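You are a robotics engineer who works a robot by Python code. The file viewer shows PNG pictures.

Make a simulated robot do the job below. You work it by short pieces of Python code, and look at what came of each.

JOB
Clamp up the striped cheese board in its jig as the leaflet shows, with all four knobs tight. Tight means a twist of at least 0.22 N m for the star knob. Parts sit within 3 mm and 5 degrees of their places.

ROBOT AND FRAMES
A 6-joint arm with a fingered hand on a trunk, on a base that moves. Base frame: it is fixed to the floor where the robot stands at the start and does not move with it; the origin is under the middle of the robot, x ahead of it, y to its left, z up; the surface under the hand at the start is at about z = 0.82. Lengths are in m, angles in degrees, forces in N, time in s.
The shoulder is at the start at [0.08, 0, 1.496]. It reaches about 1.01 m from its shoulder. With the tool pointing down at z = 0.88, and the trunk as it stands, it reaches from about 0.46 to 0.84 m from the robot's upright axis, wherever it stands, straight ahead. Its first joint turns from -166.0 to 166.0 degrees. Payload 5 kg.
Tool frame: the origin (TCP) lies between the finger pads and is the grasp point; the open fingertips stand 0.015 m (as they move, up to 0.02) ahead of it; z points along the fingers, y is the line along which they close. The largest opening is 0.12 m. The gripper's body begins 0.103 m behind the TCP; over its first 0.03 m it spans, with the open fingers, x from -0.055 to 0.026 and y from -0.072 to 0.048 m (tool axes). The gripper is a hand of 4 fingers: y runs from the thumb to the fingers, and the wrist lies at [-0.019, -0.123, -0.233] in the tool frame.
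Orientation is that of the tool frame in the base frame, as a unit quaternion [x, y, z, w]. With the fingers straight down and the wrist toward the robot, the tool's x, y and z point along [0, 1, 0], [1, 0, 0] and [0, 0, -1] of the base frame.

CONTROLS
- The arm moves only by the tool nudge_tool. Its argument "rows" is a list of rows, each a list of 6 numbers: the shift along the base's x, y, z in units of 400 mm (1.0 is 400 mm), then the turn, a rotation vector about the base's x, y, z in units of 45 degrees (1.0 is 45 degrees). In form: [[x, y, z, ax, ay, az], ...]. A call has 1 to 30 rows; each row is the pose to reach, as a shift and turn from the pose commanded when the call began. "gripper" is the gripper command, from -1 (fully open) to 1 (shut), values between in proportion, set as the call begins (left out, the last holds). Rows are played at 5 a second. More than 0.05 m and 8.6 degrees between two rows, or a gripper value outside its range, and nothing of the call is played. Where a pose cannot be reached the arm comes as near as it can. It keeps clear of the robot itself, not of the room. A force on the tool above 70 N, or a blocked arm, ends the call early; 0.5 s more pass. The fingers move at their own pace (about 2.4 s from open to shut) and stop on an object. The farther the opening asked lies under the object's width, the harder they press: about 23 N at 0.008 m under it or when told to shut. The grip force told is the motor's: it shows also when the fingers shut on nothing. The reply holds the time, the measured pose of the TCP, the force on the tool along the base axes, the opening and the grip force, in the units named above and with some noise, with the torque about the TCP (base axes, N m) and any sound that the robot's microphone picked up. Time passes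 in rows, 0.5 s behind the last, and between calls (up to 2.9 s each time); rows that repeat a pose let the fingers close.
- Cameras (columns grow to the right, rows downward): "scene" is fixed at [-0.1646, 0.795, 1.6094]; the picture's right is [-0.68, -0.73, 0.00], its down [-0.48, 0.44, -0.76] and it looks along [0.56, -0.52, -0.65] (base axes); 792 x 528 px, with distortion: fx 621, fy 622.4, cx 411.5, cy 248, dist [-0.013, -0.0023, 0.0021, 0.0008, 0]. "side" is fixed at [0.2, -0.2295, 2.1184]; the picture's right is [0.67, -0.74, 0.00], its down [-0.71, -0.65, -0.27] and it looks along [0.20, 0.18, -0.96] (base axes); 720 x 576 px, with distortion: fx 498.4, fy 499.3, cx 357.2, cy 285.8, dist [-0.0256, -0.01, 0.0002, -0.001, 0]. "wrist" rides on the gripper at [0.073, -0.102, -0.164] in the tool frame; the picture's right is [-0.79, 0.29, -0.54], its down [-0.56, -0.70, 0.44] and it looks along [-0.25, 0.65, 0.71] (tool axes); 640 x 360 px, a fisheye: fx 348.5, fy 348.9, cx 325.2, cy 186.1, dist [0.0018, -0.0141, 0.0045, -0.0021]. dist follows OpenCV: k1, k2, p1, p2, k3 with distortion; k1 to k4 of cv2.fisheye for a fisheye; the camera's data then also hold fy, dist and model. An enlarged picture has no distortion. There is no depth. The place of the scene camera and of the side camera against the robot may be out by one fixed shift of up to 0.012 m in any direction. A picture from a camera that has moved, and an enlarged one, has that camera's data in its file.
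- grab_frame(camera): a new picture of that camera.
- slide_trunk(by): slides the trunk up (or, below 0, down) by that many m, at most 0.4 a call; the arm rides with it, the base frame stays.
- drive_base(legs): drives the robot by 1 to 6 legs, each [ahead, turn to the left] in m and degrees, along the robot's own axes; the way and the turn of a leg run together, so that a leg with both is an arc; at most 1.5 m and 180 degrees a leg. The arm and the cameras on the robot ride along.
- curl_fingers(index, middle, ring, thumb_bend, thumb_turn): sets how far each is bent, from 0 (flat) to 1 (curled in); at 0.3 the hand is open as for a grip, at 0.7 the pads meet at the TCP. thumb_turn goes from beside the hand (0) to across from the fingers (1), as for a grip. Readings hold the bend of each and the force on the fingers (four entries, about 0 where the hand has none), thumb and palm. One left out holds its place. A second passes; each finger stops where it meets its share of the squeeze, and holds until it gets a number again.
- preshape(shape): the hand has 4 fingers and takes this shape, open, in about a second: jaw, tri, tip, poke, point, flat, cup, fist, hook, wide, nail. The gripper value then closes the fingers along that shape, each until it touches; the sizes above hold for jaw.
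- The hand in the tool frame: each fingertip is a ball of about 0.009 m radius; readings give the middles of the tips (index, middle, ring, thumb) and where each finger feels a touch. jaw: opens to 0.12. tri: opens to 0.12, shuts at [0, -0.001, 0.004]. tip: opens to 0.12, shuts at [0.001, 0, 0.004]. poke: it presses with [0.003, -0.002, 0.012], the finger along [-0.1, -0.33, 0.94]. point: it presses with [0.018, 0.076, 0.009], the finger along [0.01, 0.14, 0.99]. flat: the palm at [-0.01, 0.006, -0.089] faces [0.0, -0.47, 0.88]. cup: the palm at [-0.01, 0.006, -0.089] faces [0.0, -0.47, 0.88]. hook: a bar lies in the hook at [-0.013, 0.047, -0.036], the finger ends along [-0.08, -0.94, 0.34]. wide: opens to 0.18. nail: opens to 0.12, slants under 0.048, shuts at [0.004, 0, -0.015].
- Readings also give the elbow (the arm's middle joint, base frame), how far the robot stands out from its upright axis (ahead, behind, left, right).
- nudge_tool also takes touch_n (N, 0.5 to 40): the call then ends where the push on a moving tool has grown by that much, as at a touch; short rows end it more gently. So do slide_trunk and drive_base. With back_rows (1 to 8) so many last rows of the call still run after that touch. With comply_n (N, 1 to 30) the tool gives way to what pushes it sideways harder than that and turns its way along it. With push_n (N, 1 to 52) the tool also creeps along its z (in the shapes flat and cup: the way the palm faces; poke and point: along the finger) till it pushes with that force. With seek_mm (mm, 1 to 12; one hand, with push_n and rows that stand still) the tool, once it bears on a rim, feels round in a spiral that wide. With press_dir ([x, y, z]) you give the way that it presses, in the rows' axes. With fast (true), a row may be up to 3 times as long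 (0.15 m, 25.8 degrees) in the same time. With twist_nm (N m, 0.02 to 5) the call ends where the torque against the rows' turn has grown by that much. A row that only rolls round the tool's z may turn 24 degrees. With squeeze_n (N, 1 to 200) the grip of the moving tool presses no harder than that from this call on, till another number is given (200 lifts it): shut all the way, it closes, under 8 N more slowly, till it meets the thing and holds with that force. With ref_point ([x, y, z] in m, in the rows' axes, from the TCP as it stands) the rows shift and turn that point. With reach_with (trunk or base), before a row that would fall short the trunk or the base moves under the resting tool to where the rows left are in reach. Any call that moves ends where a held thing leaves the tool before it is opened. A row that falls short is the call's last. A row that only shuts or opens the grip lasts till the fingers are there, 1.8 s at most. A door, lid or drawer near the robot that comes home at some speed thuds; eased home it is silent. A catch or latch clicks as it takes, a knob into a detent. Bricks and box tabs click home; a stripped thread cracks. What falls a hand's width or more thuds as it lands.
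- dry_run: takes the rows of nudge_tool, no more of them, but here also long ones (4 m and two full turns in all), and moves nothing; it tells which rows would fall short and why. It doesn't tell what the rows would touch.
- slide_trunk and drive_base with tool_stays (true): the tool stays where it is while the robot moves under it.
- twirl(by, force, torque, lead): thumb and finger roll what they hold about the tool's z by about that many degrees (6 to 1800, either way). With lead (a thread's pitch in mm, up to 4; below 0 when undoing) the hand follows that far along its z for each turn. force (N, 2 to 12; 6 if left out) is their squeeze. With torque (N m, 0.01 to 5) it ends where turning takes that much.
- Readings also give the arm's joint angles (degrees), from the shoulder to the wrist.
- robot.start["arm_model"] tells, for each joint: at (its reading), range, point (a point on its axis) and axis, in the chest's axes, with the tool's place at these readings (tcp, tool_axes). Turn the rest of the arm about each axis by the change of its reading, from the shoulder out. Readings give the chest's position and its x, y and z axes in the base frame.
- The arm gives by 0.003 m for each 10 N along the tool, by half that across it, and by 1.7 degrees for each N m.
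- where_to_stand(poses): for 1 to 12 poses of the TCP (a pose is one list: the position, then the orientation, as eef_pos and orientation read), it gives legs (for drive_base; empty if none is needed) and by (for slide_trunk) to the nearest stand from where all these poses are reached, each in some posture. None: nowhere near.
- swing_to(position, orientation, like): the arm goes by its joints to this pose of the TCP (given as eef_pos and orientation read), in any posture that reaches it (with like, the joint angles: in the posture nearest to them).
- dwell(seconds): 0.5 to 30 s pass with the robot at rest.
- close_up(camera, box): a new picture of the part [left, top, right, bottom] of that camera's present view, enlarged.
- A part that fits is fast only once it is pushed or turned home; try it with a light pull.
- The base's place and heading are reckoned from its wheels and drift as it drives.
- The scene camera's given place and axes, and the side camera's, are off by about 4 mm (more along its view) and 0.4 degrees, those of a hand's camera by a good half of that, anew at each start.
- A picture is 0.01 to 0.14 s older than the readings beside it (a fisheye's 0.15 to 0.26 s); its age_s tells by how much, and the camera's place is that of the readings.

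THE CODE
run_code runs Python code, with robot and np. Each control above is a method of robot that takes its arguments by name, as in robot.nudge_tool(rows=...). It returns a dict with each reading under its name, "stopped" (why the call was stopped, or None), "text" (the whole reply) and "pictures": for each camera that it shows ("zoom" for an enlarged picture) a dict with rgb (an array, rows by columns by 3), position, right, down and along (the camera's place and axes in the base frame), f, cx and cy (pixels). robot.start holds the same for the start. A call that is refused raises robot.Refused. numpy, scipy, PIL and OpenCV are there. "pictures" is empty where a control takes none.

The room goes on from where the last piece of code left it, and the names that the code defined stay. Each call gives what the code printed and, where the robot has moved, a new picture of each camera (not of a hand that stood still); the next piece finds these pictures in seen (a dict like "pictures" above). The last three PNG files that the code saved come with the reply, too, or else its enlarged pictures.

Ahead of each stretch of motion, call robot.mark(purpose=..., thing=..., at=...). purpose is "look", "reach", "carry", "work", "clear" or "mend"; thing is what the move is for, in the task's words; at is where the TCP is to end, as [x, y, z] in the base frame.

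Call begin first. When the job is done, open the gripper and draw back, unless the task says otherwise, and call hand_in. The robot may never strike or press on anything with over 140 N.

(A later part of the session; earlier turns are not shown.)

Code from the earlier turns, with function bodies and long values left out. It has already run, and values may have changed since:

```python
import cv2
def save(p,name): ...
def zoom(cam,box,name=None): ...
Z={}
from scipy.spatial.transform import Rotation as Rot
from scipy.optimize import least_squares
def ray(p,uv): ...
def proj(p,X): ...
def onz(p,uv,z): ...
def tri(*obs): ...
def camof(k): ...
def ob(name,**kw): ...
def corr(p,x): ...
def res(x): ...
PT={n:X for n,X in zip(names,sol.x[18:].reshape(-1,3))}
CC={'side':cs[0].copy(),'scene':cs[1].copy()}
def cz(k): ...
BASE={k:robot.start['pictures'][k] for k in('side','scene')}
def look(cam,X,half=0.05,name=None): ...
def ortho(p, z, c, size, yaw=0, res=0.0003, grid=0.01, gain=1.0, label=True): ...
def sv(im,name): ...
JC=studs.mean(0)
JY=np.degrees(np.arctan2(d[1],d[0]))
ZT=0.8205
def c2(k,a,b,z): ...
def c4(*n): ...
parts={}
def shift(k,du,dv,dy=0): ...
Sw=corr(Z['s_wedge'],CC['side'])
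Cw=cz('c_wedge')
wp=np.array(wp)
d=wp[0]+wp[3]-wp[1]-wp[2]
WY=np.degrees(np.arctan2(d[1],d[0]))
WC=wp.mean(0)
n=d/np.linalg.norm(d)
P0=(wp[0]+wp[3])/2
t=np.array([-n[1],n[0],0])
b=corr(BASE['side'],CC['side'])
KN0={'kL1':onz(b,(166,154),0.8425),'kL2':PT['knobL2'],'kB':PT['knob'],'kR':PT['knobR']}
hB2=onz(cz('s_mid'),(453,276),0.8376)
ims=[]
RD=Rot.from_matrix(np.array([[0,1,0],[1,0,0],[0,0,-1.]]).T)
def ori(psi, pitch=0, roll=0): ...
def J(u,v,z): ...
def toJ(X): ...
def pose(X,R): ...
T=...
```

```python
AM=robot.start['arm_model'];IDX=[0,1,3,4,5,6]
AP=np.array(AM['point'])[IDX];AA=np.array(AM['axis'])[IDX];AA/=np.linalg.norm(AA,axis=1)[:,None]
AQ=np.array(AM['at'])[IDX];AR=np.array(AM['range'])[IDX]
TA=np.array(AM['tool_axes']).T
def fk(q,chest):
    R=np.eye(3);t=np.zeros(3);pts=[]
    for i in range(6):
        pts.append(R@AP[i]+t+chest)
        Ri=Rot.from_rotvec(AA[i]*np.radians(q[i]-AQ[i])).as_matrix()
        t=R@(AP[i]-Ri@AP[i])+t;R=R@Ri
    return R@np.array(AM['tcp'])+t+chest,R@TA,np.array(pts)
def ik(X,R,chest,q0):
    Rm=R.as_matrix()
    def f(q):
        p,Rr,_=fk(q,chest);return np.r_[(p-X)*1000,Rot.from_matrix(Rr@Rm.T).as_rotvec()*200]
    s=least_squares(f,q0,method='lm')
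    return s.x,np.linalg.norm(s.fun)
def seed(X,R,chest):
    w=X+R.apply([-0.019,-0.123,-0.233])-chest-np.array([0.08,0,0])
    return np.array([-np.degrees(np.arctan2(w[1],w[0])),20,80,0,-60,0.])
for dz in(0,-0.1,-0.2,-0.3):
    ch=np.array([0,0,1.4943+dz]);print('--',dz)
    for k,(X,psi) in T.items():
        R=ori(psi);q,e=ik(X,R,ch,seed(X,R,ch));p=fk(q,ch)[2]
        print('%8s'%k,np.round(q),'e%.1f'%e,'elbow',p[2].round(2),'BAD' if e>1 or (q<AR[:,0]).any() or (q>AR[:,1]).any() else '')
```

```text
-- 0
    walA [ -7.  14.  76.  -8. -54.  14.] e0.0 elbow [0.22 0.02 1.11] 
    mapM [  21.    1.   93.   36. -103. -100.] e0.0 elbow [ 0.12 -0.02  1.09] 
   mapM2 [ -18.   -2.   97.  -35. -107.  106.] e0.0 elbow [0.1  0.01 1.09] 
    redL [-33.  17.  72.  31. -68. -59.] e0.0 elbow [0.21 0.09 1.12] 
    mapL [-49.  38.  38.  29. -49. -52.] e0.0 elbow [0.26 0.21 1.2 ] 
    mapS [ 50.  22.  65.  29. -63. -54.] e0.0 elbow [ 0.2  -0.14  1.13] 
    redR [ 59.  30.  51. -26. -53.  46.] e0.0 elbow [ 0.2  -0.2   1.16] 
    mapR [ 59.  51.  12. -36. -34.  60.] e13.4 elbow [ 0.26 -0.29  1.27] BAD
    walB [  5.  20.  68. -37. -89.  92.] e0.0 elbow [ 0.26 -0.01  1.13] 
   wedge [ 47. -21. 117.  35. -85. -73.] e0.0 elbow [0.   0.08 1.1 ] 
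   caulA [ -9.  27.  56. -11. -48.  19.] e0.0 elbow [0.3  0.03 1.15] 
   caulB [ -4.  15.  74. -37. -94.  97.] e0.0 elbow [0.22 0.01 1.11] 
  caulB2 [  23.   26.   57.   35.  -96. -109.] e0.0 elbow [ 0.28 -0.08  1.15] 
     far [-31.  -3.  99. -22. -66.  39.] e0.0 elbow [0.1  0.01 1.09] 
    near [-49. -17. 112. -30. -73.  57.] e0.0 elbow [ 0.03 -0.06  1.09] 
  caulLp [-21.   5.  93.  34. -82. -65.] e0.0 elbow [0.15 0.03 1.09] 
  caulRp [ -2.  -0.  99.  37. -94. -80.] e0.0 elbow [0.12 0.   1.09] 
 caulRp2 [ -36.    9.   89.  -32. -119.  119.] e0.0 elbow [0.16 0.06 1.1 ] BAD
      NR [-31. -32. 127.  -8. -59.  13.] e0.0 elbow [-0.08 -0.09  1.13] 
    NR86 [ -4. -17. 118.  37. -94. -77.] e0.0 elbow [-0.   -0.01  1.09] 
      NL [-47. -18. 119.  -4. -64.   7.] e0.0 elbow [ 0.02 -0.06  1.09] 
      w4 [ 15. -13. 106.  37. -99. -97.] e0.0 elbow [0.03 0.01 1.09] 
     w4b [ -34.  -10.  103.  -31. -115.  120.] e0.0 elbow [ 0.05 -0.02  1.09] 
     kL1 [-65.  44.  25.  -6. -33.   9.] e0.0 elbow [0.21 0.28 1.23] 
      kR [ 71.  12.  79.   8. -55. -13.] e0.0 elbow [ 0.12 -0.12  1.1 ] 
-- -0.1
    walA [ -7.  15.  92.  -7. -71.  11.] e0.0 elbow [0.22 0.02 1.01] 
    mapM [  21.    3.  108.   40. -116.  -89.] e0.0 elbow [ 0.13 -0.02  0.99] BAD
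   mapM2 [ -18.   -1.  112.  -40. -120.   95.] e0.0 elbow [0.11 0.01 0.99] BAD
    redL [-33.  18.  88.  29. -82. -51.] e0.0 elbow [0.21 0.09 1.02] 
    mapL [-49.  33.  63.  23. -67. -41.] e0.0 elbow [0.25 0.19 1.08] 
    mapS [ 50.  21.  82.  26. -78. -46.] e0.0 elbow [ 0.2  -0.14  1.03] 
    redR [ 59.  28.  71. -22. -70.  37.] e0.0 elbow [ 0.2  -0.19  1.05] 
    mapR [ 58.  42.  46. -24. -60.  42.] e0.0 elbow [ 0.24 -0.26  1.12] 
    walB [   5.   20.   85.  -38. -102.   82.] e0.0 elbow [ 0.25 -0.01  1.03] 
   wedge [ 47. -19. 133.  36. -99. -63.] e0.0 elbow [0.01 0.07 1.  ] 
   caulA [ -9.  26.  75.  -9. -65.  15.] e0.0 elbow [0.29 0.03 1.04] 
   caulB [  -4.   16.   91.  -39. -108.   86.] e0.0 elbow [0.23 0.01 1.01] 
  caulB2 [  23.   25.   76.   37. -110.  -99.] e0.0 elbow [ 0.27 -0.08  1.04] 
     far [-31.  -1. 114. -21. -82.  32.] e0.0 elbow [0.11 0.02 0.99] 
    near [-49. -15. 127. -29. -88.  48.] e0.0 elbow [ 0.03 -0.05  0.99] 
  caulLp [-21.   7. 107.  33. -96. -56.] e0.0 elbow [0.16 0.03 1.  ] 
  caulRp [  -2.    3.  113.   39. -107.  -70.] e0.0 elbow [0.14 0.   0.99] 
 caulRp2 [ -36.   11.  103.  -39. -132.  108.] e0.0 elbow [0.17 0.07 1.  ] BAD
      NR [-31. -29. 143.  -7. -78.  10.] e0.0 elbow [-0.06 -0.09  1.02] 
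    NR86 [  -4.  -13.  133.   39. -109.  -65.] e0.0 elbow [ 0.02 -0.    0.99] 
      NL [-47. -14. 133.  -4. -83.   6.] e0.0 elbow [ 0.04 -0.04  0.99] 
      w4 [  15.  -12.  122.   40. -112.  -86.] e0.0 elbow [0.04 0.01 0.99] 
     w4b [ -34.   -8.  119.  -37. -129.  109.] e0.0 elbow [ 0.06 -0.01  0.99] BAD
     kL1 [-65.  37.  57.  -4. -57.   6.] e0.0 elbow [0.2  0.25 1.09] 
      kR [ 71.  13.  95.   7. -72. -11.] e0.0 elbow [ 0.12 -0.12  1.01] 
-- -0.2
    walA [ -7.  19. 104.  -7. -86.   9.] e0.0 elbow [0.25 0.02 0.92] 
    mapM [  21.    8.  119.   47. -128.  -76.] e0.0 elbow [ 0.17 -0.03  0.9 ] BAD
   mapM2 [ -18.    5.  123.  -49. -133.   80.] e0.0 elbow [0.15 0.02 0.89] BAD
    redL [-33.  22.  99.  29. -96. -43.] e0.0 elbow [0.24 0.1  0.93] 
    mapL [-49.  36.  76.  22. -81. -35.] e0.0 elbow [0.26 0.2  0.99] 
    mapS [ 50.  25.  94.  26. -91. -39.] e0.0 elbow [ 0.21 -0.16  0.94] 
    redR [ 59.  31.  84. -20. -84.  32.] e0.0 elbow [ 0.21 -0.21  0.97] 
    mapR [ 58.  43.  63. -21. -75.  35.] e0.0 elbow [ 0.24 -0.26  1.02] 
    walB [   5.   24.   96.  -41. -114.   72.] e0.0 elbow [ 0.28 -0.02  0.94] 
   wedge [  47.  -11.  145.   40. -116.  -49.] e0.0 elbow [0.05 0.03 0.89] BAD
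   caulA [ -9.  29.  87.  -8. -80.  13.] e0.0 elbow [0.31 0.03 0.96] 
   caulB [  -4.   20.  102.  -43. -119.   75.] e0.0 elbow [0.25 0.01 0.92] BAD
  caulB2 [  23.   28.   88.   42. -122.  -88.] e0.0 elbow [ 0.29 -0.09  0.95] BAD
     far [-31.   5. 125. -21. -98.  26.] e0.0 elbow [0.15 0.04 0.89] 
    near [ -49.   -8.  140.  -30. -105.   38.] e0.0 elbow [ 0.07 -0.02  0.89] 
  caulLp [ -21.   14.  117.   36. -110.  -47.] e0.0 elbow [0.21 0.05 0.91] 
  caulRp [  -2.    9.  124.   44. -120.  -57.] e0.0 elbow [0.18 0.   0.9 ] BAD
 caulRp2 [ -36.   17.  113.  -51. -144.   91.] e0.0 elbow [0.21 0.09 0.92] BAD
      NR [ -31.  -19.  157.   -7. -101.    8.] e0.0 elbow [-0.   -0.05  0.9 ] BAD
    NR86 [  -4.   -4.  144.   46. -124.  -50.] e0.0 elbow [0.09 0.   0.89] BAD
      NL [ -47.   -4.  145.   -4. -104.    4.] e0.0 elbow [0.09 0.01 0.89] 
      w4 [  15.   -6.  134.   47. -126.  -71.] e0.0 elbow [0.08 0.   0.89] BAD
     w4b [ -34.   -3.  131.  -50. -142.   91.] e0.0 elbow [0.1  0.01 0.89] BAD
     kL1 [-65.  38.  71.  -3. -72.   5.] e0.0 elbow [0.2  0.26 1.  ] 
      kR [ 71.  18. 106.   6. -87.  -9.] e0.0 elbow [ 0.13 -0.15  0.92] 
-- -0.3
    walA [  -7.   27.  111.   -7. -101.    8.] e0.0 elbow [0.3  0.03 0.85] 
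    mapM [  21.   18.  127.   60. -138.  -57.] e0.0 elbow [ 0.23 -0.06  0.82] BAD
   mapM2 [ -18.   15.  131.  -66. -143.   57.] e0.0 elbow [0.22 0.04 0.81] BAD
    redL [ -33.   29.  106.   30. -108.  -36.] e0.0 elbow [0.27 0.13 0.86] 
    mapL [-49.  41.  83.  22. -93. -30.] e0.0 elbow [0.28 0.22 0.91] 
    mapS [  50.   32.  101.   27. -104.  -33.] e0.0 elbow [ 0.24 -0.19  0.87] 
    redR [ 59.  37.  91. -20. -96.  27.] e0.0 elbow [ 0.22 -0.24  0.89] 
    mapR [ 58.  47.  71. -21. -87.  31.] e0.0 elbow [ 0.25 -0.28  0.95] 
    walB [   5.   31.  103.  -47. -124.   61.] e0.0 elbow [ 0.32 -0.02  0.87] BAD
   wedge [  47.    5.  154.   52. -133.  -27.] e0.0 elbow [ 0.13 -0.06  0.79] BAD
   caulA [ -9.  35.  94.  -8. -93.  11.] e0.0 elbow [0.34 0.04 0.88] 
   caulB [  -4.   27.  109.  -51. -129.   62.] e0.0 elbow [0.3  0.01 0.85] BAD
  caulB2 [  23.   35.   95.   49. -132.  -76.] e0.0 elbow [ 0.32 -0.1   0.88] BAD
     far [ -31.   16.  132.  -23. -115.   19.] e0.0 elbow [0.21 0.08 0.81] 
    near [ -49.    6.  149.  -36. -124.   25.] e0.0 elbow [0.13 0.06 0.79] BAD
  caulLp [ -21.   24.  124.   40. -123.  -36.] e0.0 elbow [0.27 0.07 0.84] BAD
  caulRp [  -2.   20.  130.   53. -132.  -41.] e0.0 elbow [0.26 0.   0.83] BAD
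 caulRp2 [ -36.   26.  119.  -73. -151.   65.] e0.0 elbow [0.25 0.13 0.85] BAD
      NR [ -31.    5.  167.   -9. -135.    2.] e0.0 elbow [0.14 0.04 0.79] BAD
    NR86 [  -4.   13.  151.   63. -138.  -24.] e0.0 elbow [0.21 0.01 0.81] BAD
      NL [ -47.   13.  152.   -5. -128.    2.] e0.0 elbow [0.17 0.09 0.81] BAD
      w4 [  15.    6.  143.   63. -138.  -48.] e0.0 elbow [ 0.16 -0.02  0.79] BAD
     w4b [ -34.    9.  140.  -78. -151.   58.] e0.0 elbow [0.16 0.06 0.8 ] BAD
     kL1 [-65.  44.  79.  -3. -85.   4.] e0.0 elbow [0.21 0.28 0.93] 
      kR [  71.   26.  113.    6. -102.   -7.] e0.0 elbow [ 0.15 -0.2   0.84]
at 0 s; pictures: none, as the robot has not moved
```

```python
ST={'p':np.array(robot.start['eef_pos']),'R':Rot.from_quat(robot.start['orientation']),'last':robot.start}
def torow(X,R,p0=None,R0=None):
    p0=ST['p'] if p0 is None else p0;R0=ST['R'] if R0 is None else R0
    return [float(a) for a in np.r_[(np.array(X)-p0)/0.4,np.degrees((R*R0.inv()).as_rotvec())/45]]
for k,(X,psi) in T.items():
    X=np.array(X)+[0,0,-0.015]
    r=robot.dry_run(rows=[torow([0.5,0.2,1.0],ori(0)),torow([X[0],X[1],1.0],ori(psi)),torow(X,ori(psi))]);print(k,psi,r['text'][:330].replace('\n',' | '))
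bs=corr(BASE['side'],CC['side']);bc=corr(BASE['scene'],CC['scene'])
print('leaf TR',tri((bs,(355,97)),(bc,(272,96))),'TL',tri((bs,(243,0)),(bc,(22,177))),'BR',onz(bs,(319,181),ZT),'BL',onz(bc,(113,355),ZT))
print('wall',[onz(bs,uv,ZT) for uv in[(365,146),(496,264),(640,402)]])
print('front',[onz(bs,uv,ZT) for uv in[(144,153),(291,312),(520,560)]])
Z['s_rack']=zoom('side',[420,290,560,440],'a.png')
```

```text
walA -4 every row is in reach | fingertips at the last pose, as now bent (base frame): [[0.745, 0.074, 0.821], [0.744, 0.052, 0.82], [0.743, 0.03, 0.825], [0.608, 0.076, 0.823]]
mapM 85 would fall short: row 2, 3 (row 2: joint 5 at its end (1 is at the shoulder); short by 0.028 m and 10.0 degrees; another posture of the arm reaches the last pose; with reach_with the robot looks for a place from which the rows are in reach) | fingertips at the last pose, as now bent (base frame): [[0.434, 0.056, 0.821], [0.456, 0.
mapM2 -95 would fall short: row 2, 3 (row 2: joint 5 at its end (1 is at the shoulder); short by 0.072 m and 32.0 degrees; another posture of the arm reaches the last pose; with reach_with the robot looks for a place from which the rows are in reach) | fingertips at the last pose, as now bent (base frame): [[0.438, -0.08, 0.821], [0.416, -0
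redL 86 every row is in reach | fingertips at the last pose, as now bent (base frame): [[0.482, 0.465, 0.821], [0.504, 0.465, 0.82], [0.526, 0.463, 0.825], [0.481, 0.328, 0.823]]
mapL 86 every row is in reach | fingertips at the last pose, as now bent (base frame): [[0.462, 0.642, 0.822], [0.484, 0.641, 0.821], [0.506, 0.64, 0.826], [0.46, 0.505, 0.824]]
mapS -4 every row is in reach | fingertips at the last pose, as now bent (base frame): [[0.605, -0.389, 0.821], [0.605, -0.411, 0.82], [0.603, -0.433, 0.825], [0.468, -0.388, 0.823]]
redR -94 every row is in reach | fingertips at the last pose, as now bent (base frame): [[0.388, -0.678, 0.821], [0.366, -0.678, 0.82], [0.344, -0.676, 0.825], [0.39, -0.541, 0.823]]
mapR -94 would fall short: row 3 (row 3: the arm is stretched; short by 0.041 m and 0.0 degrees; the last pose is in reach with the trunk moved by -0.05 m; with reach_with the robot looks for a place from which the rows are in reach) | fingertips at the last pose, as now bent (base frame): [[0.429, -0.739, 0.821], [0.407, -0.738, 0.82], [0
walB -96 every row is in reach | fingertips at the last pose, as now bent (base frame): [[0.599, -0.233, 0.821], [0.577, -0.232, 0.82], [0.555, -0.23, 0.825], [0.605, -0.096, 0.823]]
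wedge 25.7 would fall short: row 2, 3 (row 2: the arm would meet the robot's body; short by 0.189 m and 14.0 degrees; the last pose is in reach with the trunk moved by -0.15 m; with reach_with the robot looks for a place from which the rows are in reach) | fingertips at the last pose, as now bent (base frame): [[0.395, -0.061, 0.846], [0.406
caulA -5 every row is in reach | fingertips at the last pose, as now bent (base frame): [[0.818, 0.096, 0.819], [0.817, 0.074, 0.818], [0.815, 0.052, 0.823], [0.681, 0.1, 0.821]]
caulB -94 every row is in reach | fingertips at the last pose, as now bent (base frame): [[0.577, -0.16, 0.819], [0.555, -0.159, 0.818], [0.533, -0.158, 0.823], [0.578, -0.022, 0.821]]
caulB2 86 would fall short: row 2 (row 2: joint 5 at its end (1 is at the shoulder); short by 0.018 m and 6.0 degrees; another posture of the arm reaches the last pose; with reach_with the robot looks for a place from which the rows are in reach) | fingertips at the last pose, as now bent (base frame): [[0.57, -0.023, 0.819], [0.592, -0.023
far -4 every row is in reach | fingertips at the last pose, as now bent (base frame): [[0.58, 0.202, 0.831], [0.58, 0.18, 0.83], [0.578, 0.158, 0.835], [0.443, 0.203, 0.833]]
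near -4 every row is in reach | fingertips at the last pose, as now bent (base frame): [[0.441, 0.212, 0.831], [0.44, 0.19, 0.83], [0.439, 0.168, 0.835], [0.304, 0.213, 0.833]]
caulLp 86 every row is in reach | fingertips at the last pose, as now bent (base frame): [[0.454, 0.339, 0.851], [0.476, 0.339, 0.85], [0.498, 0.337, 0.855], [0.452, 0.202, 0.853]]
caulRp 86 every row is in reach | fingertips at the last pose, as now bent (base frame): [[0.444, 0.203, 0.851], [0.466, 0.203, 0.85], [0.488, 0.201, 0.855], [0.443, 0.066, 0.853]]
caulRp2 -94 would fall short: row 2, 3 (row 2: joint 5 at its end (1 is at the shoulder); short by 0.036 m and 40.0 degrees; the last pose is in reach with the trunk moved by 0.05 m; with reach_with the robot looks for a place from which the rows are in reach) | fingertips at the last pose, as now bent (base frame): [[0.451, 0.067, 0.851], [0
NR 20 would fall short: row 2, 3 (row 2: the arm would meet the robot's body; short by 0.074 m and 8.0 degrees; no clear posture reaches the last pose from here; it does with the base 0.1 m ahead and 0.0 to the left; it does with the tool turned by [-10.0, 28.0, 0.0] degrees about the base axes; with reach_with the robot looks for a p
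NR86 86 would fall short: row 3 (row 3: the arm would meet the robot's body; short by 0.031 m and 0.0 degrees; the last pose is in reach with the trunk moved by -0.05 m; with reach_with the robot looks for a place from which the rows are in reach) | fingertips at the last pose, as now bent (base frame): [[0.322, 0.212, 0.871], [0.344, 0.2
NL 40 every row is in reach | fingertips at the last pose, as now bent (base frame): [[0.382, 0.329, 0.871], [0.397, 0.313, 0.87], [0.411, 0.296, 0.875], [0.283, 0.235, 0.873]]
w4 86 would fall short: row 2 (row 2: joint 5 at its end (1 is at the shoulder); short by 0.018 m and 7.0 degrees; another posture of the arm reaches the last pose; with reach_with the robot looks for a place from which the rows are in reach) | fingertips at the last pose, as now bent (base frame): [[0.344, 0.12, 0.816], [0.366, 0.119, 
w4b -94 would fall short: row 2, 3 (row 2: joint 5 at its end (1 is at the shoulder); short by 0.096 m and 42.0 degrees; another posture of the arm reaches the last pose; with reach_with the robot looks for a place from which the rows are in reach) | fingertips at the last pose, as now bent (base frame): [[0.35, -0.017, 0.816], [0.328, -0
kL1 60 would fall short: row 3 (row 3: the arm is stretched; short by 0.006 m and 0.0 degrees; the last pose is in reach with the trunk moved by -0.15 m; with reach_with the robot looks for a place from which the rows are in reach) | fingertips at the last pose, as now bent (base frame): [[0.409, 0.74, 0.823], [0.428, 0.73, 0.822], [0.44
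kR -60 would fall short: row 2, 3 (row 2: the arm would meet the robot's body; short by 0.49 m and 39.0 degrees; another posture of the arm reaches the last pose; with reach_with the robot looks for a place from which the rows are in reach) | fingertips at the last pose, as now bent (base frame): [[0.353, -0.59, 0.823], [0.335, -0.601, 0
leaf TR (array([0.7561, 0.2777, 1.0831]), [0.0023, 0.0023]) TL (array([0.7832, 0.6929, 1.0859]), [0.0036, 0.0036]) BR [0.624  0.2979 0.8205] BL [0.6364 0.7054 0.8205]
wall [array([0.7964, 0.2759, 0.8205]), array([ 0.7678, -0.2309,  0.8205]), array([ 0.7258, -0.7346,  0.8205])]
front [array([0.3468, 0.74  , 0.8205]), array([0.2961, 0.0902, 0.8205]), array([ 0.2291, -0.7272,  0.8205])]
at 0 s; pictures: scene, wrist, side, a.png
```

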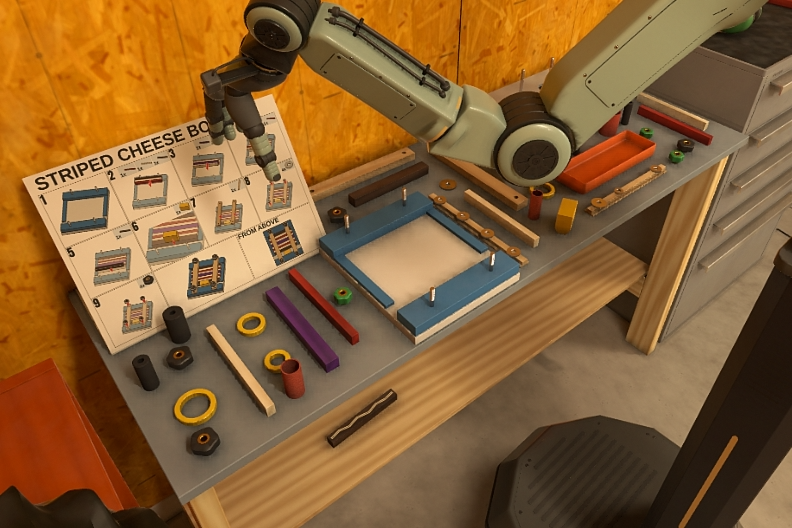

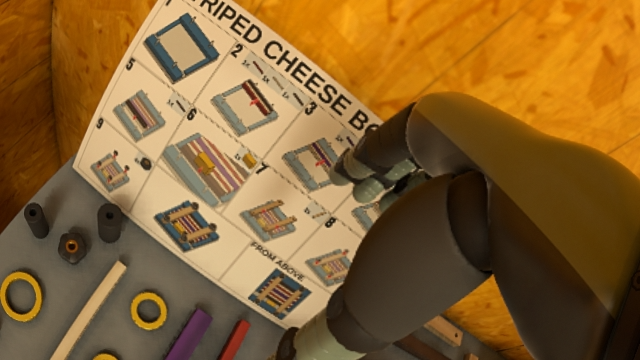

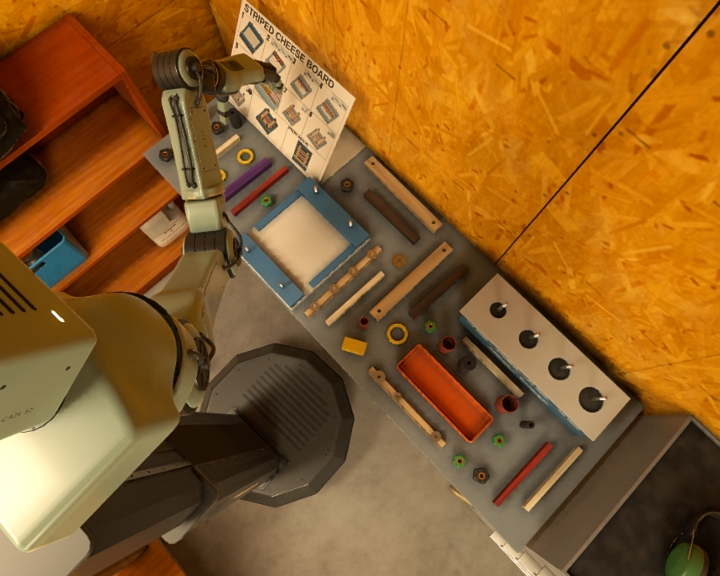

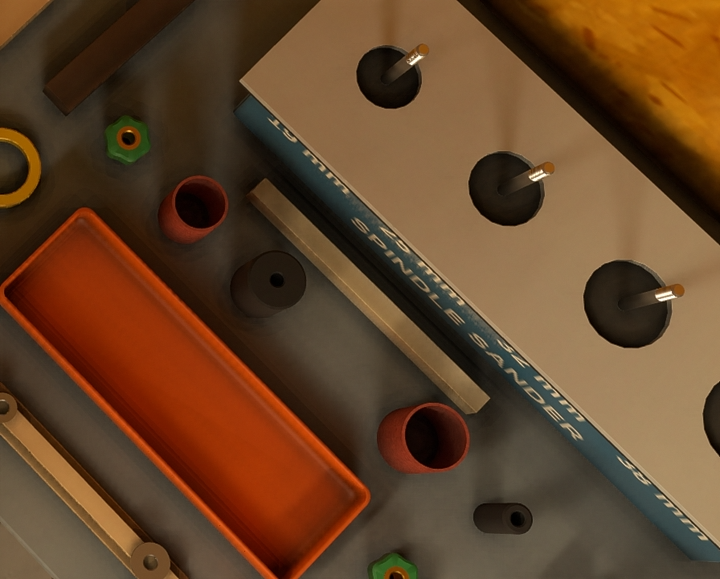

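```python
WOFF=TA.T@(AP[4]-np.array(AM['tcp']))
def feas(X,R,ch,m=2):
    q,e=ik(X,R,ch,seed(X,R,ch))
    if e>1: return 'S'
    if q[2]<12: return 'S'
    if q[2]>147-m: return 'E'
    if abs(q[4])>115-m: return 'W'
    el=fk(q,ch)[2][2]-ch
    if el[0]<0.02 and abs(el[1])<0.16: return 'B'
    if el[2]+ch[2]<0.93 and el[0]+ch[0]>0.2: return 'T'
    return '.'
import time;t0=time.time()
for dx in(0,-0.08,-0.14):
  for dz in(0.05,0,-0.06,-0.12,-0.18):
    ch=np.array([dx,0,1.4943+dz]);s=''
    for k,(X,psi) in T.items():
        if k in('NR','NR86','NL','mapM2','caulB2','w4b','caulRp2'):continue
        X=np.array(X);f=feas(X+[0,0,-0.015],ori(psi),ch);g=feas(X+[0,0,0.05],ori(psi),ch)
        if f+g!='..': s+=' %s:%s'%(k,f+g)
    nr=''.join(feas(J(-122,-68,0.88),ori(p),ch) for p in range(-90,121,15))
    nl=''.join(feas(J(-122,68,0.88),ori(p),ch) for p in range(-90,121,15))
    print(dx,dz,'NR',nr,'NL',nl,s)
print(time.time()-t0)
```

```text
0 0.05 NR WW..BBBBBBBBB.. NL WW.......B.....  mapL:S. mapR:SS wedge:BB kL1:S.
0 0 NR WWW.BBBBBBBBB.. NL WWW......B.....  mapR:S. wedge:BB kL1:S.
0 -0.06 NR WWW.BBBBBBBBB.W NL WWWW...........  mapM:.W wedge:BB w4:.W
0 -0.12 NR WWWW.BBBBBBB.WW NL WWWWW.........W  mapM:WW wedge:B. caulB:.W caulRp:.W w4:.W
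0 -0.18 NR WWWWEEEEEEEWWWW NL WWWWWW.......WW  mapM:WW walB:.W wedge:.E caulB:WW caulLp:.W caulRp:WW w4:WW
-0.08 0.05 NR W....BBBBB..... NL W..............  mapL:SS mapS:S. redR:S. mapR:SS walB:S. caulA:SS kL1:SS
-0.08 0 NR WW...BBBBB..... NL WW.............  mapL:SS redR:S. mapR:SS caulA:S. kL1:SS
-0.08 -0.06 NR WWW..BBBBB....W NL WWW............  mapL:S. mapR:SS kL1:S.
-0.08 -0.12 NR WWWW..BBB....WW NL WWWW..........W  mapM:.W mapR:S. caulRp:.W w4:.W
-0.08 -0.18 NR WWWWW......WWWW NL WWWWW........WW  mapM:WW wedge:.W caulB:.W caulRp:.W w4:WW
-0.14 0.05 NR ............... NL ...............  walA:S. redL:S. mapL:SS mapS:SS redR:SS mapR:SS walB:SS caulA:SS caulB:SS kL1:SS
-0.14 0 NR W.............. NL W..............  walA:S. redL:S. mapL:SS mapS:S. redR:S. mapR:SS walB:SS caulA:SS caulB:S. kL1:SS
-0.14 -0.06 NR WW............W NL WWW............  mapL:SS redR:S. mapR:SS walB:S. caulA:SS kL1:SS
-0.14 -0.12 NR WWW..........WW NL WWWW..........W  mapM:.W mapL:S. mapR:SS caulA:S. w4:.W kL1:S.
-0.14 -0.18 NR WWWW.......WWWW NL WWWWW........WW  mapM:WW mapR:S. caulRp:.W w4:WW
38.87228083610535
at 0 s; pictures: none, as the robot has not moved
```

```python
for i in range(4):
    r=robot.grab_frame(camera='wrist');p=r['pictures']['wrist'];print(list(r.keys()),r['text'][:300],p['position'],p['along'])
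from scipy.interpolate import PchipInterpolator
from scipy.spatial.transform import Slerp
LOG=[]
def show(r):
    LOG.append({k:v for k,v in r.items() if k!='pictures'});ST['last']=r
    R=Rot.from_quat(r['orientation']);e=np.degrees((R*ST['R'].inv()).as_rotvec())
    print('t',r['time'],'stop:',r['stopped'],'pos',np.array(r['eef_pos']),'dcmd',((np.array(r['eef_pos'])-ST['p'])*1000).round(1),e.round(1),'F',r['contact_force'],'T',r['wrist_torque'],'gap',r['finger_gap'],'grip',r['grasp_force'],'ff',r['finger forces'])
    ex={k:v for k,v in r.items() if k not in robot.start and k!='pictures'}
    if ex: print('   ',ex)
def plan(wps,step=0.04,astep=7.5,rnd=0.03,ease=True):
    # wps: list of (pos,R or None); rounded corners, eased ends
    P=[ST['p']]+[np.array(w[0],float) for w in wps];Rs=[ST['R']]
    for w in wps: Rs.append(w[1] if w[1] is not None else Rs[-1])
    L=[max(np.linalg.norm(P[i+1]-P[i])/step,np.degrees((Rs[i+1]*Rs[i].inv()).magnitude())/astep,1e-3) for i in range(len(wps))]
    s=np.r_[0,np.cumsum(L)];ss=np.linspace(0,s[-1],600)
    PP=np.stack([np.interp(ss,s,np.array(P)[:,k]) for k in range(3)],1)
    for i in range(1,len(P)-1):
        la,lb=np.linalg.norm(P[i]-P[i-1]),np.linalg.norm(P[i+1]-P[i])
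        if min(la,lb)<1e-4: continue
        d=min(rnd,la*0.45,lb*0.45);sa=s[i]-L[i-1]*d/la;sb=s[i]+L[i]*d/lb
        A=P[i]+(P[i-1]-P[i])*d/la;B=P[i]+(P[i+1]-P[i])*d/lb
        m=(ss>sa)&(ss<sb);t=((ss[m]-sa)/(sb-sa))[:,None]
        PP[m]=(1-t)**2*A+2*t*(1-t)*P[i]+t**2*B
    sl=Slerp(s,Rot.concatenate(Rs))
    n=int(np.ceil(s[-1]))+(1 if ease and s[-1]>1 else 0)
    w=np.ones(n)
    if ease and n>2: w[0]=w[-1]=0.5
    si=np.minimum(np.cumsum(w)/w.sum()*s[-1],s[-1])
    return [(np.array([np.interp(x,ss,PP[:,k]) for k in range(3)]),sl(x)) for x in si]
def play(poses,dry=False,**kw):
    rows=[torow(X,R) for X,R in poses]
    if dry:
        print(len(rows),robot.dry_run(rows=rows)['text'].split('fingertips')[0]);return
    r=robot.nudge_tool(rows=rows,**kw)
    if r['stopped'] or 'push_n' in kw or 'comply_n' in kw:
        ST['p']=np.array(r['eef_pos']);ST['R']=Rot.from_quat(r['orientation']) if kw.get('twist_nm') or 'comply_n' in kw else poses[-1][1]
    else: ST['p'],ST['R']=np.array(poses[-1][0]),poses[-1][1]
    show(r);return r
def go(wps,step=0.04,astep=7.5,rnd=0.03,ease=True,**kw): return play(plan(wps,step,astep,rnd,ease),**kw)
def G(gap): return float(1-gap/0.06)
def mark(purpose,thing,at): robot.mark(purpose=purpose,thing=thing,at=[round(float(a),4) for a in at])
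c,y=parts['walA']
W=[([0.56,0.27,1.06],None),([c[0],c[1],0.93],ori(y-90)),([c[0],c[1],0.875],None)]
go(W,dry=True)
```

```text
['stopped', 'text', 'taken', 'pictures'] taken [0.4625 0.5149 1.2835] [ 0.6523 -0.2532 -0.7143]
['stopped', 'text', 'taken', 'pictures'] taken [0.4625 0.5149 1.2835] [ 0.6523 -0.2532 -0.7143]
['stopped', 'text', 'taken', 'pictures'] taken [0.4625 0.5149 1.2835] [ 0.6523 -0.2532 -0.7143]
['stopped', 'text', 'taken', 'pictures'] taken [0.4625 0.5149 1.2835] [ 0.6523 -0.2532 -0.7143]
14 every row is in reach
at 0 s; pictures: scene, wrist, side
```

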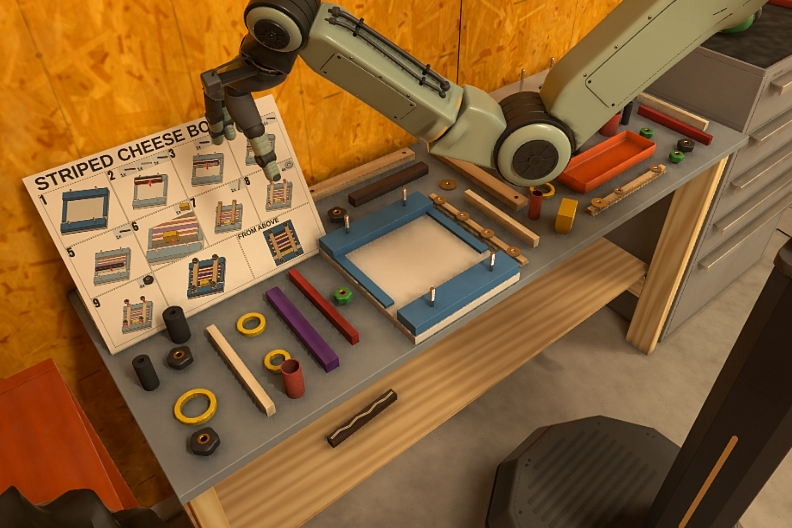

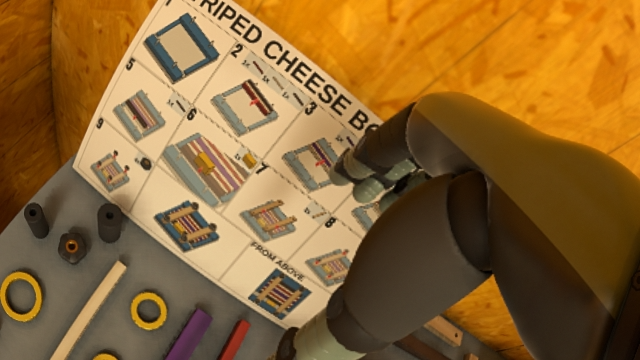

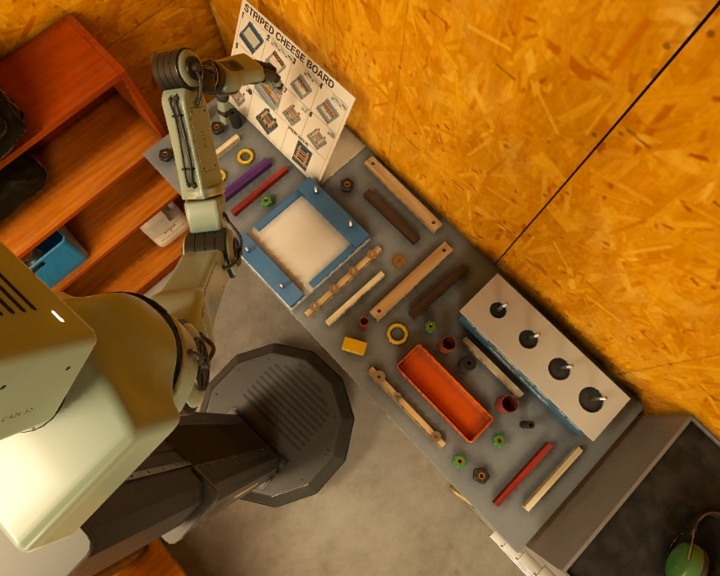

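```python
c,y=parts['walA']
mark('reach','first dark strip',[c[0],c[1],0.85])
show(robot.preshape(shape='nail'))
r=go([([0.56,0.27,1.06],None),([c[0],c[1]+0.004,0.92],ori(y-90)),([c[0],c[1]-0.003,0.865],None)],gripper=G(0.036))
print(r['fingertips'],r['bend'],r['joint angles'],r['chest position'])
def tipsW(r=None):
    r=r or ST['last'];return np.array(r['eef_pos'])+Rot.from_quat(r['orientation']).apply(np.array(r['fingertips']))
def overlay(p,pts,rad=0.009,col=(0,255,255),im=None):
    im=p['rgb'].copy() if im is None else im
    for X in np.atleast_2d(pts):
        uv=proj(p,X)[0];rr=rad*p['f']/((X-p['position'])@p['along'])
        cv2.circle(im,(int(round(uv[0]*16)),int(round(uv[1]*16))),int(rr*16),col,1,cv2.LINE_AA,4)
    return im
def bright(im,g=1.3): return (255*np.clip(im/255.*g,0,1)**0.8).astype(np.uint8)
for cam,n in(('scene','a.png'),('side','b.png')):
    p=look(cam,ST['p']+[0,0,0.02],0.04);sv(overlay(p,tipsW(),im=bright(p['rgb'])),n)
sv(bright(zoom('wrist',[200,100,460,360])['rgb']),'c.png')
```

```text
t 0.9 stop: None pos [0.5622 0.4415 1.1207] dcmd [-0.2  0.   0.1] [0. 0. 0.] F [0.4, -0.1, 0.8] T [0.0, -0.01, -0.02] gap 0.116 grip 0.0 ff [0.0, 0.0, 0.1, 0.0, 0.0, 0.0]
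t 4.2 stop: None pos [0.6767 0.0685 0.8648] dcmd [-0.6  1.2 -0.2] [0.2 0.2 0.3] F [0.2, 0.2, 0.4] T [0.01, -0.01, -0.01] gap 0.0352 grip 0.0 ff [0.0, 0.0, 0.1, 0.0, 0.1, 0.0]
    {"joints allow a turn about the tool's z of": [90.0, -100.0]}
[[0.0023, 0.0268, -0.0136], [-0.0122, -0.0043, -0.0541], [-0.0335, -0.0083, -0.0652], [0.0038, -0.0278, -0.0155]] [0.7, 0.93, 0.95, 0.48, 1.0] [-6.8, 13.9, 0.0, 80.6, -7.4, -58.5, 12.7] [0.0001, -0.0007, 1.4943]
at 4 s; pictures: scene, wrist, side, a.png, b.png, c.png
```

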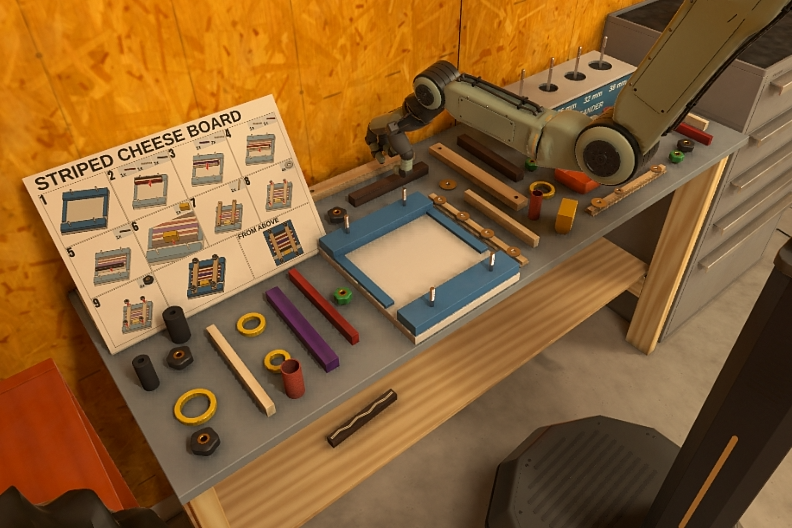

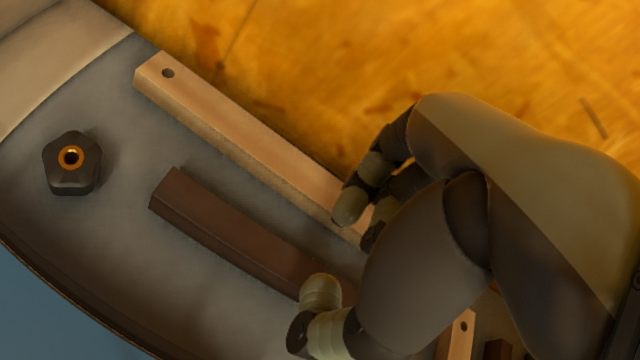

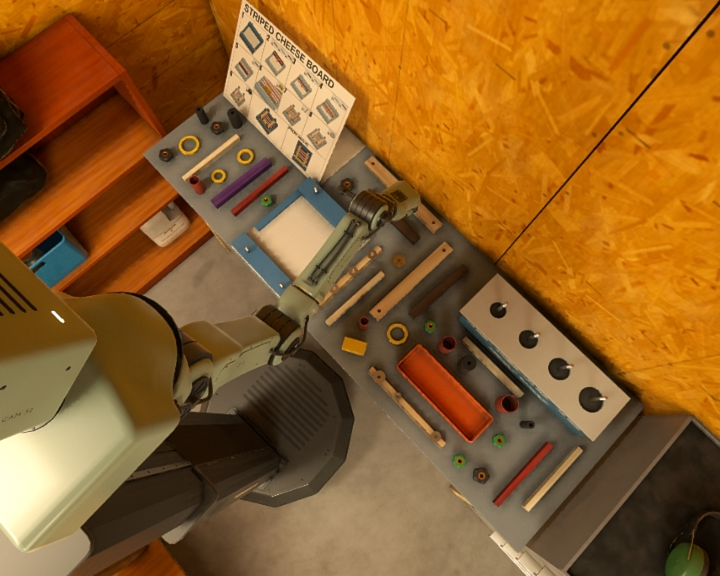

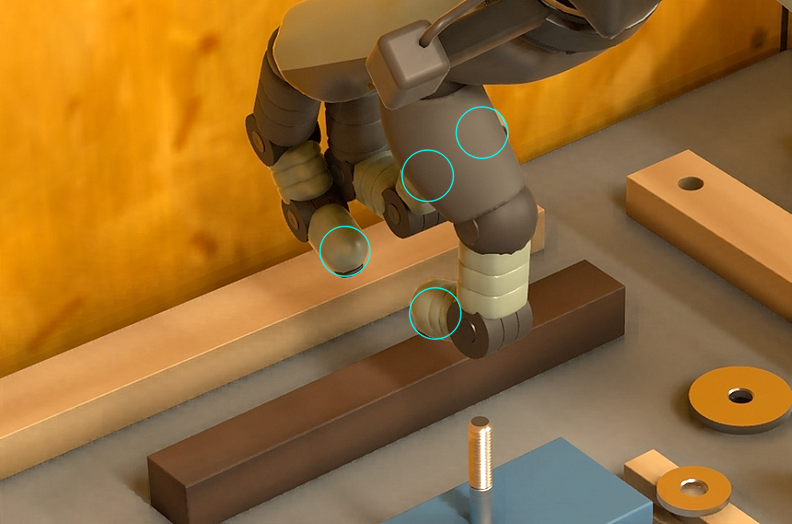

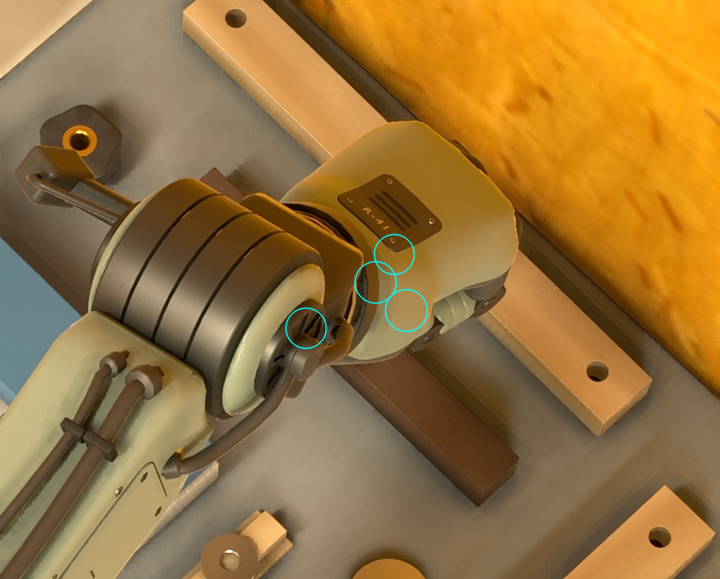

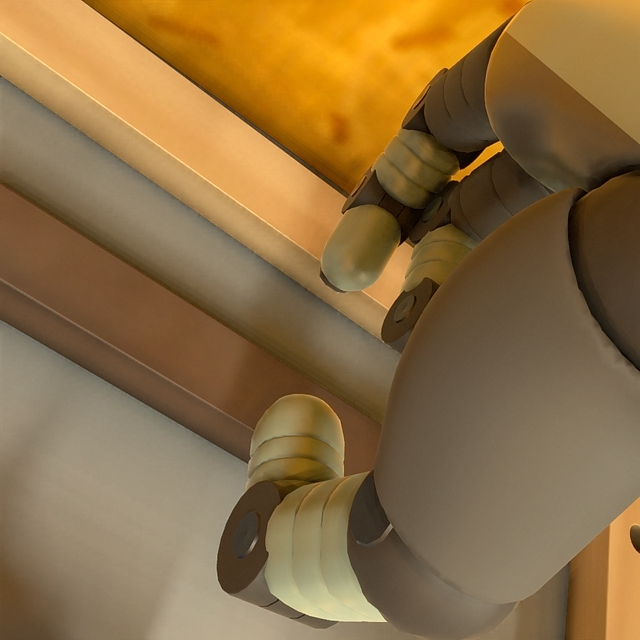

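```python
WR=robot.grab_frame(camera='wrist')['pictures']['wrist']
ims=[]
for box in([320,170,390,240],[275,260,365,350]):
    p=zoom('wrist',box);ims.append(overlay(p,tipsW()[[0,3]],im=bright(p['rgb'])))
sv(np.hstack(ims),'a.png')
p=look('scene',ST['p']+[0,0,0.02],0.04)
sv(cv2.resize(bright(p['rgb'])[170:390,270:550],None,fx=3.5,fy=3.5,interpolation=cv2.INTER_CUBIC),'b.png')
Z['w_A']=zoom('wrist',[20,40,260,280],'c.png')
Z['w_A2']=zoom('wrist',[420,280,500,360])
print(ST['last']['text'])
```

```text
time: 4.2
eef_pos: [0.6767, 0.0685, 0.8648]
orientation: [0.731, 0.683, 0.0, -0.002]
contact_force: [0.2, 0.2, 0.4]
wrist_torque: [0.01, -0.01, -0.01]
finger_gap: 0.0352
grasp_force: 0.0
shape: nail
bend: [0.7, 0.93, 0.95, 0.48, 1.0]
finger forces: [0.0, 0.0, 0.1, 0.0, 0.1, 0.0]
fingertips: [[0.0023, 0.0268, -0.0136], [-0.0122, -0.0043, -0.0541], [-0.0335, -0.0083, -0.0652], [0.0038, -0.0278, -0.0155]]
joint angles: [-6.8, 13.9, 0.0, 80.6, -7.4, -58.5, 12.7]
elbow: [0.2148, 0.0181, 1.1084]
joints allow a turn about the tool's z of: [90.0, -100.0]
trunk travel left (down, up): [-0.775, 0.065]
robot x, y, heading: [0.0016, -0.0017, 0.1]
stands out: [0.755, 0.296, 0.338, 0.338]
chest position: [0.0001, -0.0007, 1.4943]
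chest axes: [[1.0, 0.0, -0.0001], [0.0, 1.0, 0.0], [0.0001, 0.0, 1.0]]
at 4 s; pictures: a.png, b.png, c.png
```

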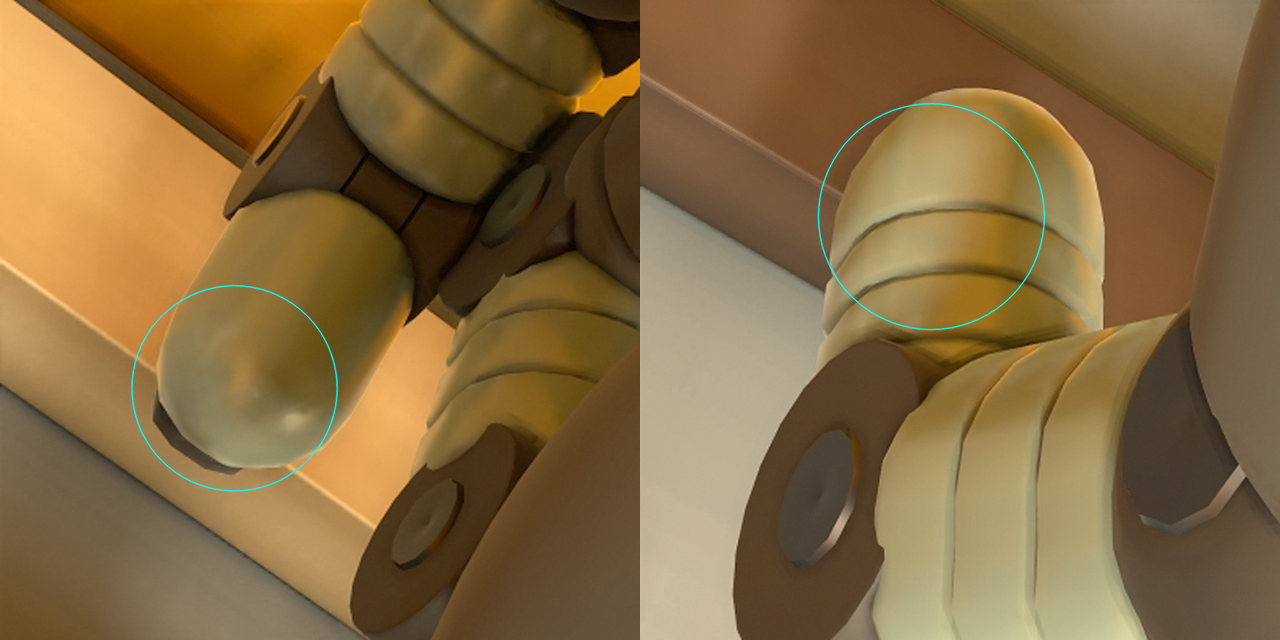

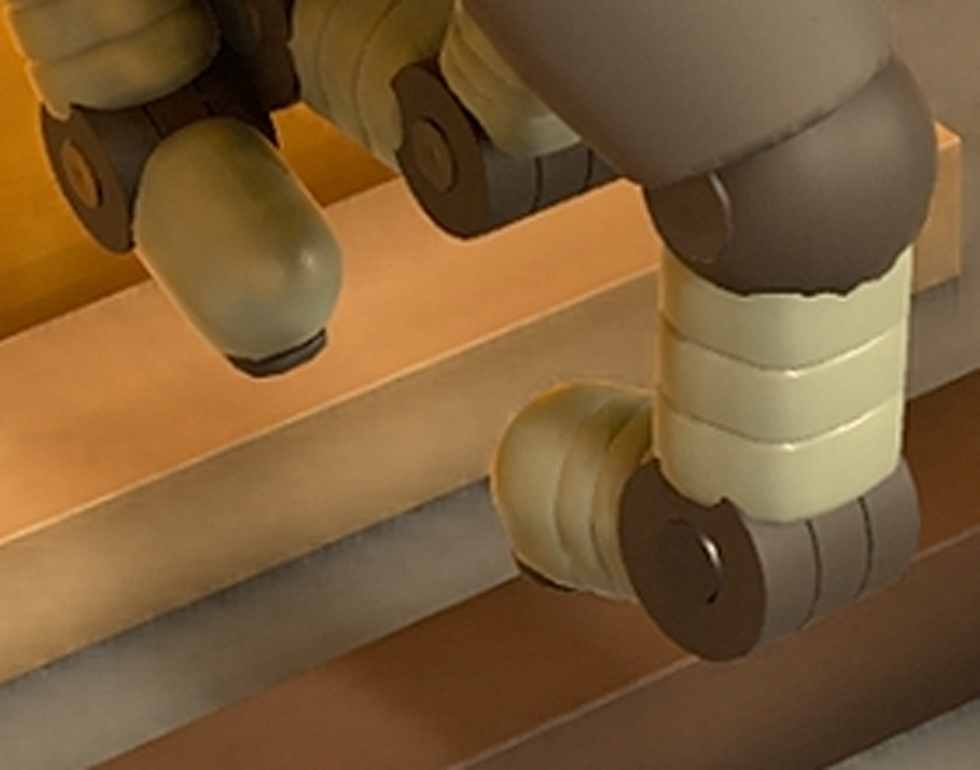

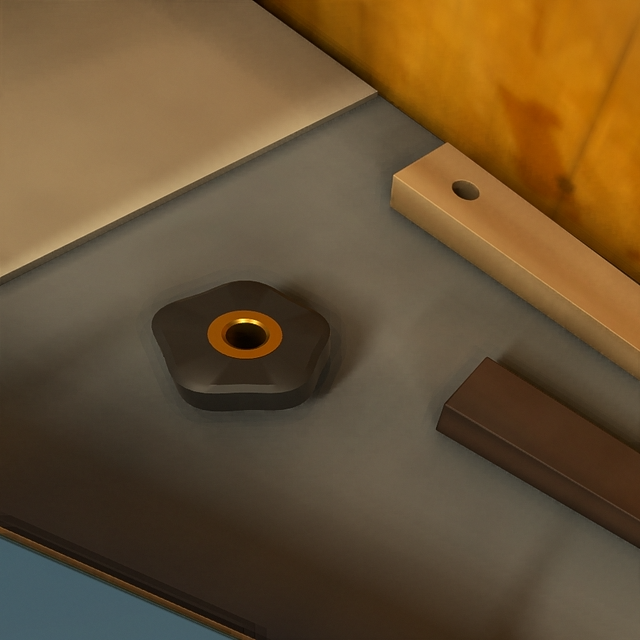

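```python
ob('knob',w_A=(245,334));ob('caulA_h1',w_A=(466,190))
r=robot.preshape(shape='tri');show(r);print(r['fingertips'],r['bend'])
for cam,n in(('scene','a.png'),('side','b.png')):
    p=look(cam,ST['p']+[0,0,0.02],0.06);sv(overlay(p,tipsW(),im=bright(p['rgb'])),n)
for k,n in (('knob',(245,334)),('caulA_h1',(466,190))): print(k,onz(Z['w_A'],n,PT[k][2])-PT[k])
print([onz(Z['w_A'],uv,0.8405) for uv in [(487,357),(445,403)]])
c,y=parts['walA'];a=np.radians(y);print([c+0.1*np.array([np.cos(a),np.sin(a),0])+s*0.012*np.array([np.sin(a),-np.cos(a),0]) for s in(1,-1)])
```

```text
t 5.1 stop: None pos [0.6767 0.069  0.8649] dcmd [-0.6  1.7 -0.1] [0.1 0.2 0.3] F [-0.2, -0.6, 0.0] T [0.0, 0.03, 0.02] gap 0.1141 grip 0.2 ff [0.0, 0.0, 0.0, 0.0, 0.0, 0.0]
[[0.0097, 0.0644, 0.005], [-0.0119, 0.064, 0.0046], [-0.0335, -0.0083, -0.0652], [0.0026, -0.0666, 0.0023]] [0.32, 0.33, 0.95, 0.32, 0.97]
knob [-0.0009  0.0028  0.    ]
caulA_h1 [0.0022 0.0025 0.    ]
[array([0.6964, 0.1709, 0.8405]), array([0.673 , 0.1727, 0.8405])]
[array([0.6965, 0.1691, 0.8405]), array([0.6725, 0.1709, 0.8405])]
at 5 s; pictures: scene, wrist, side, a.png, b.png
```

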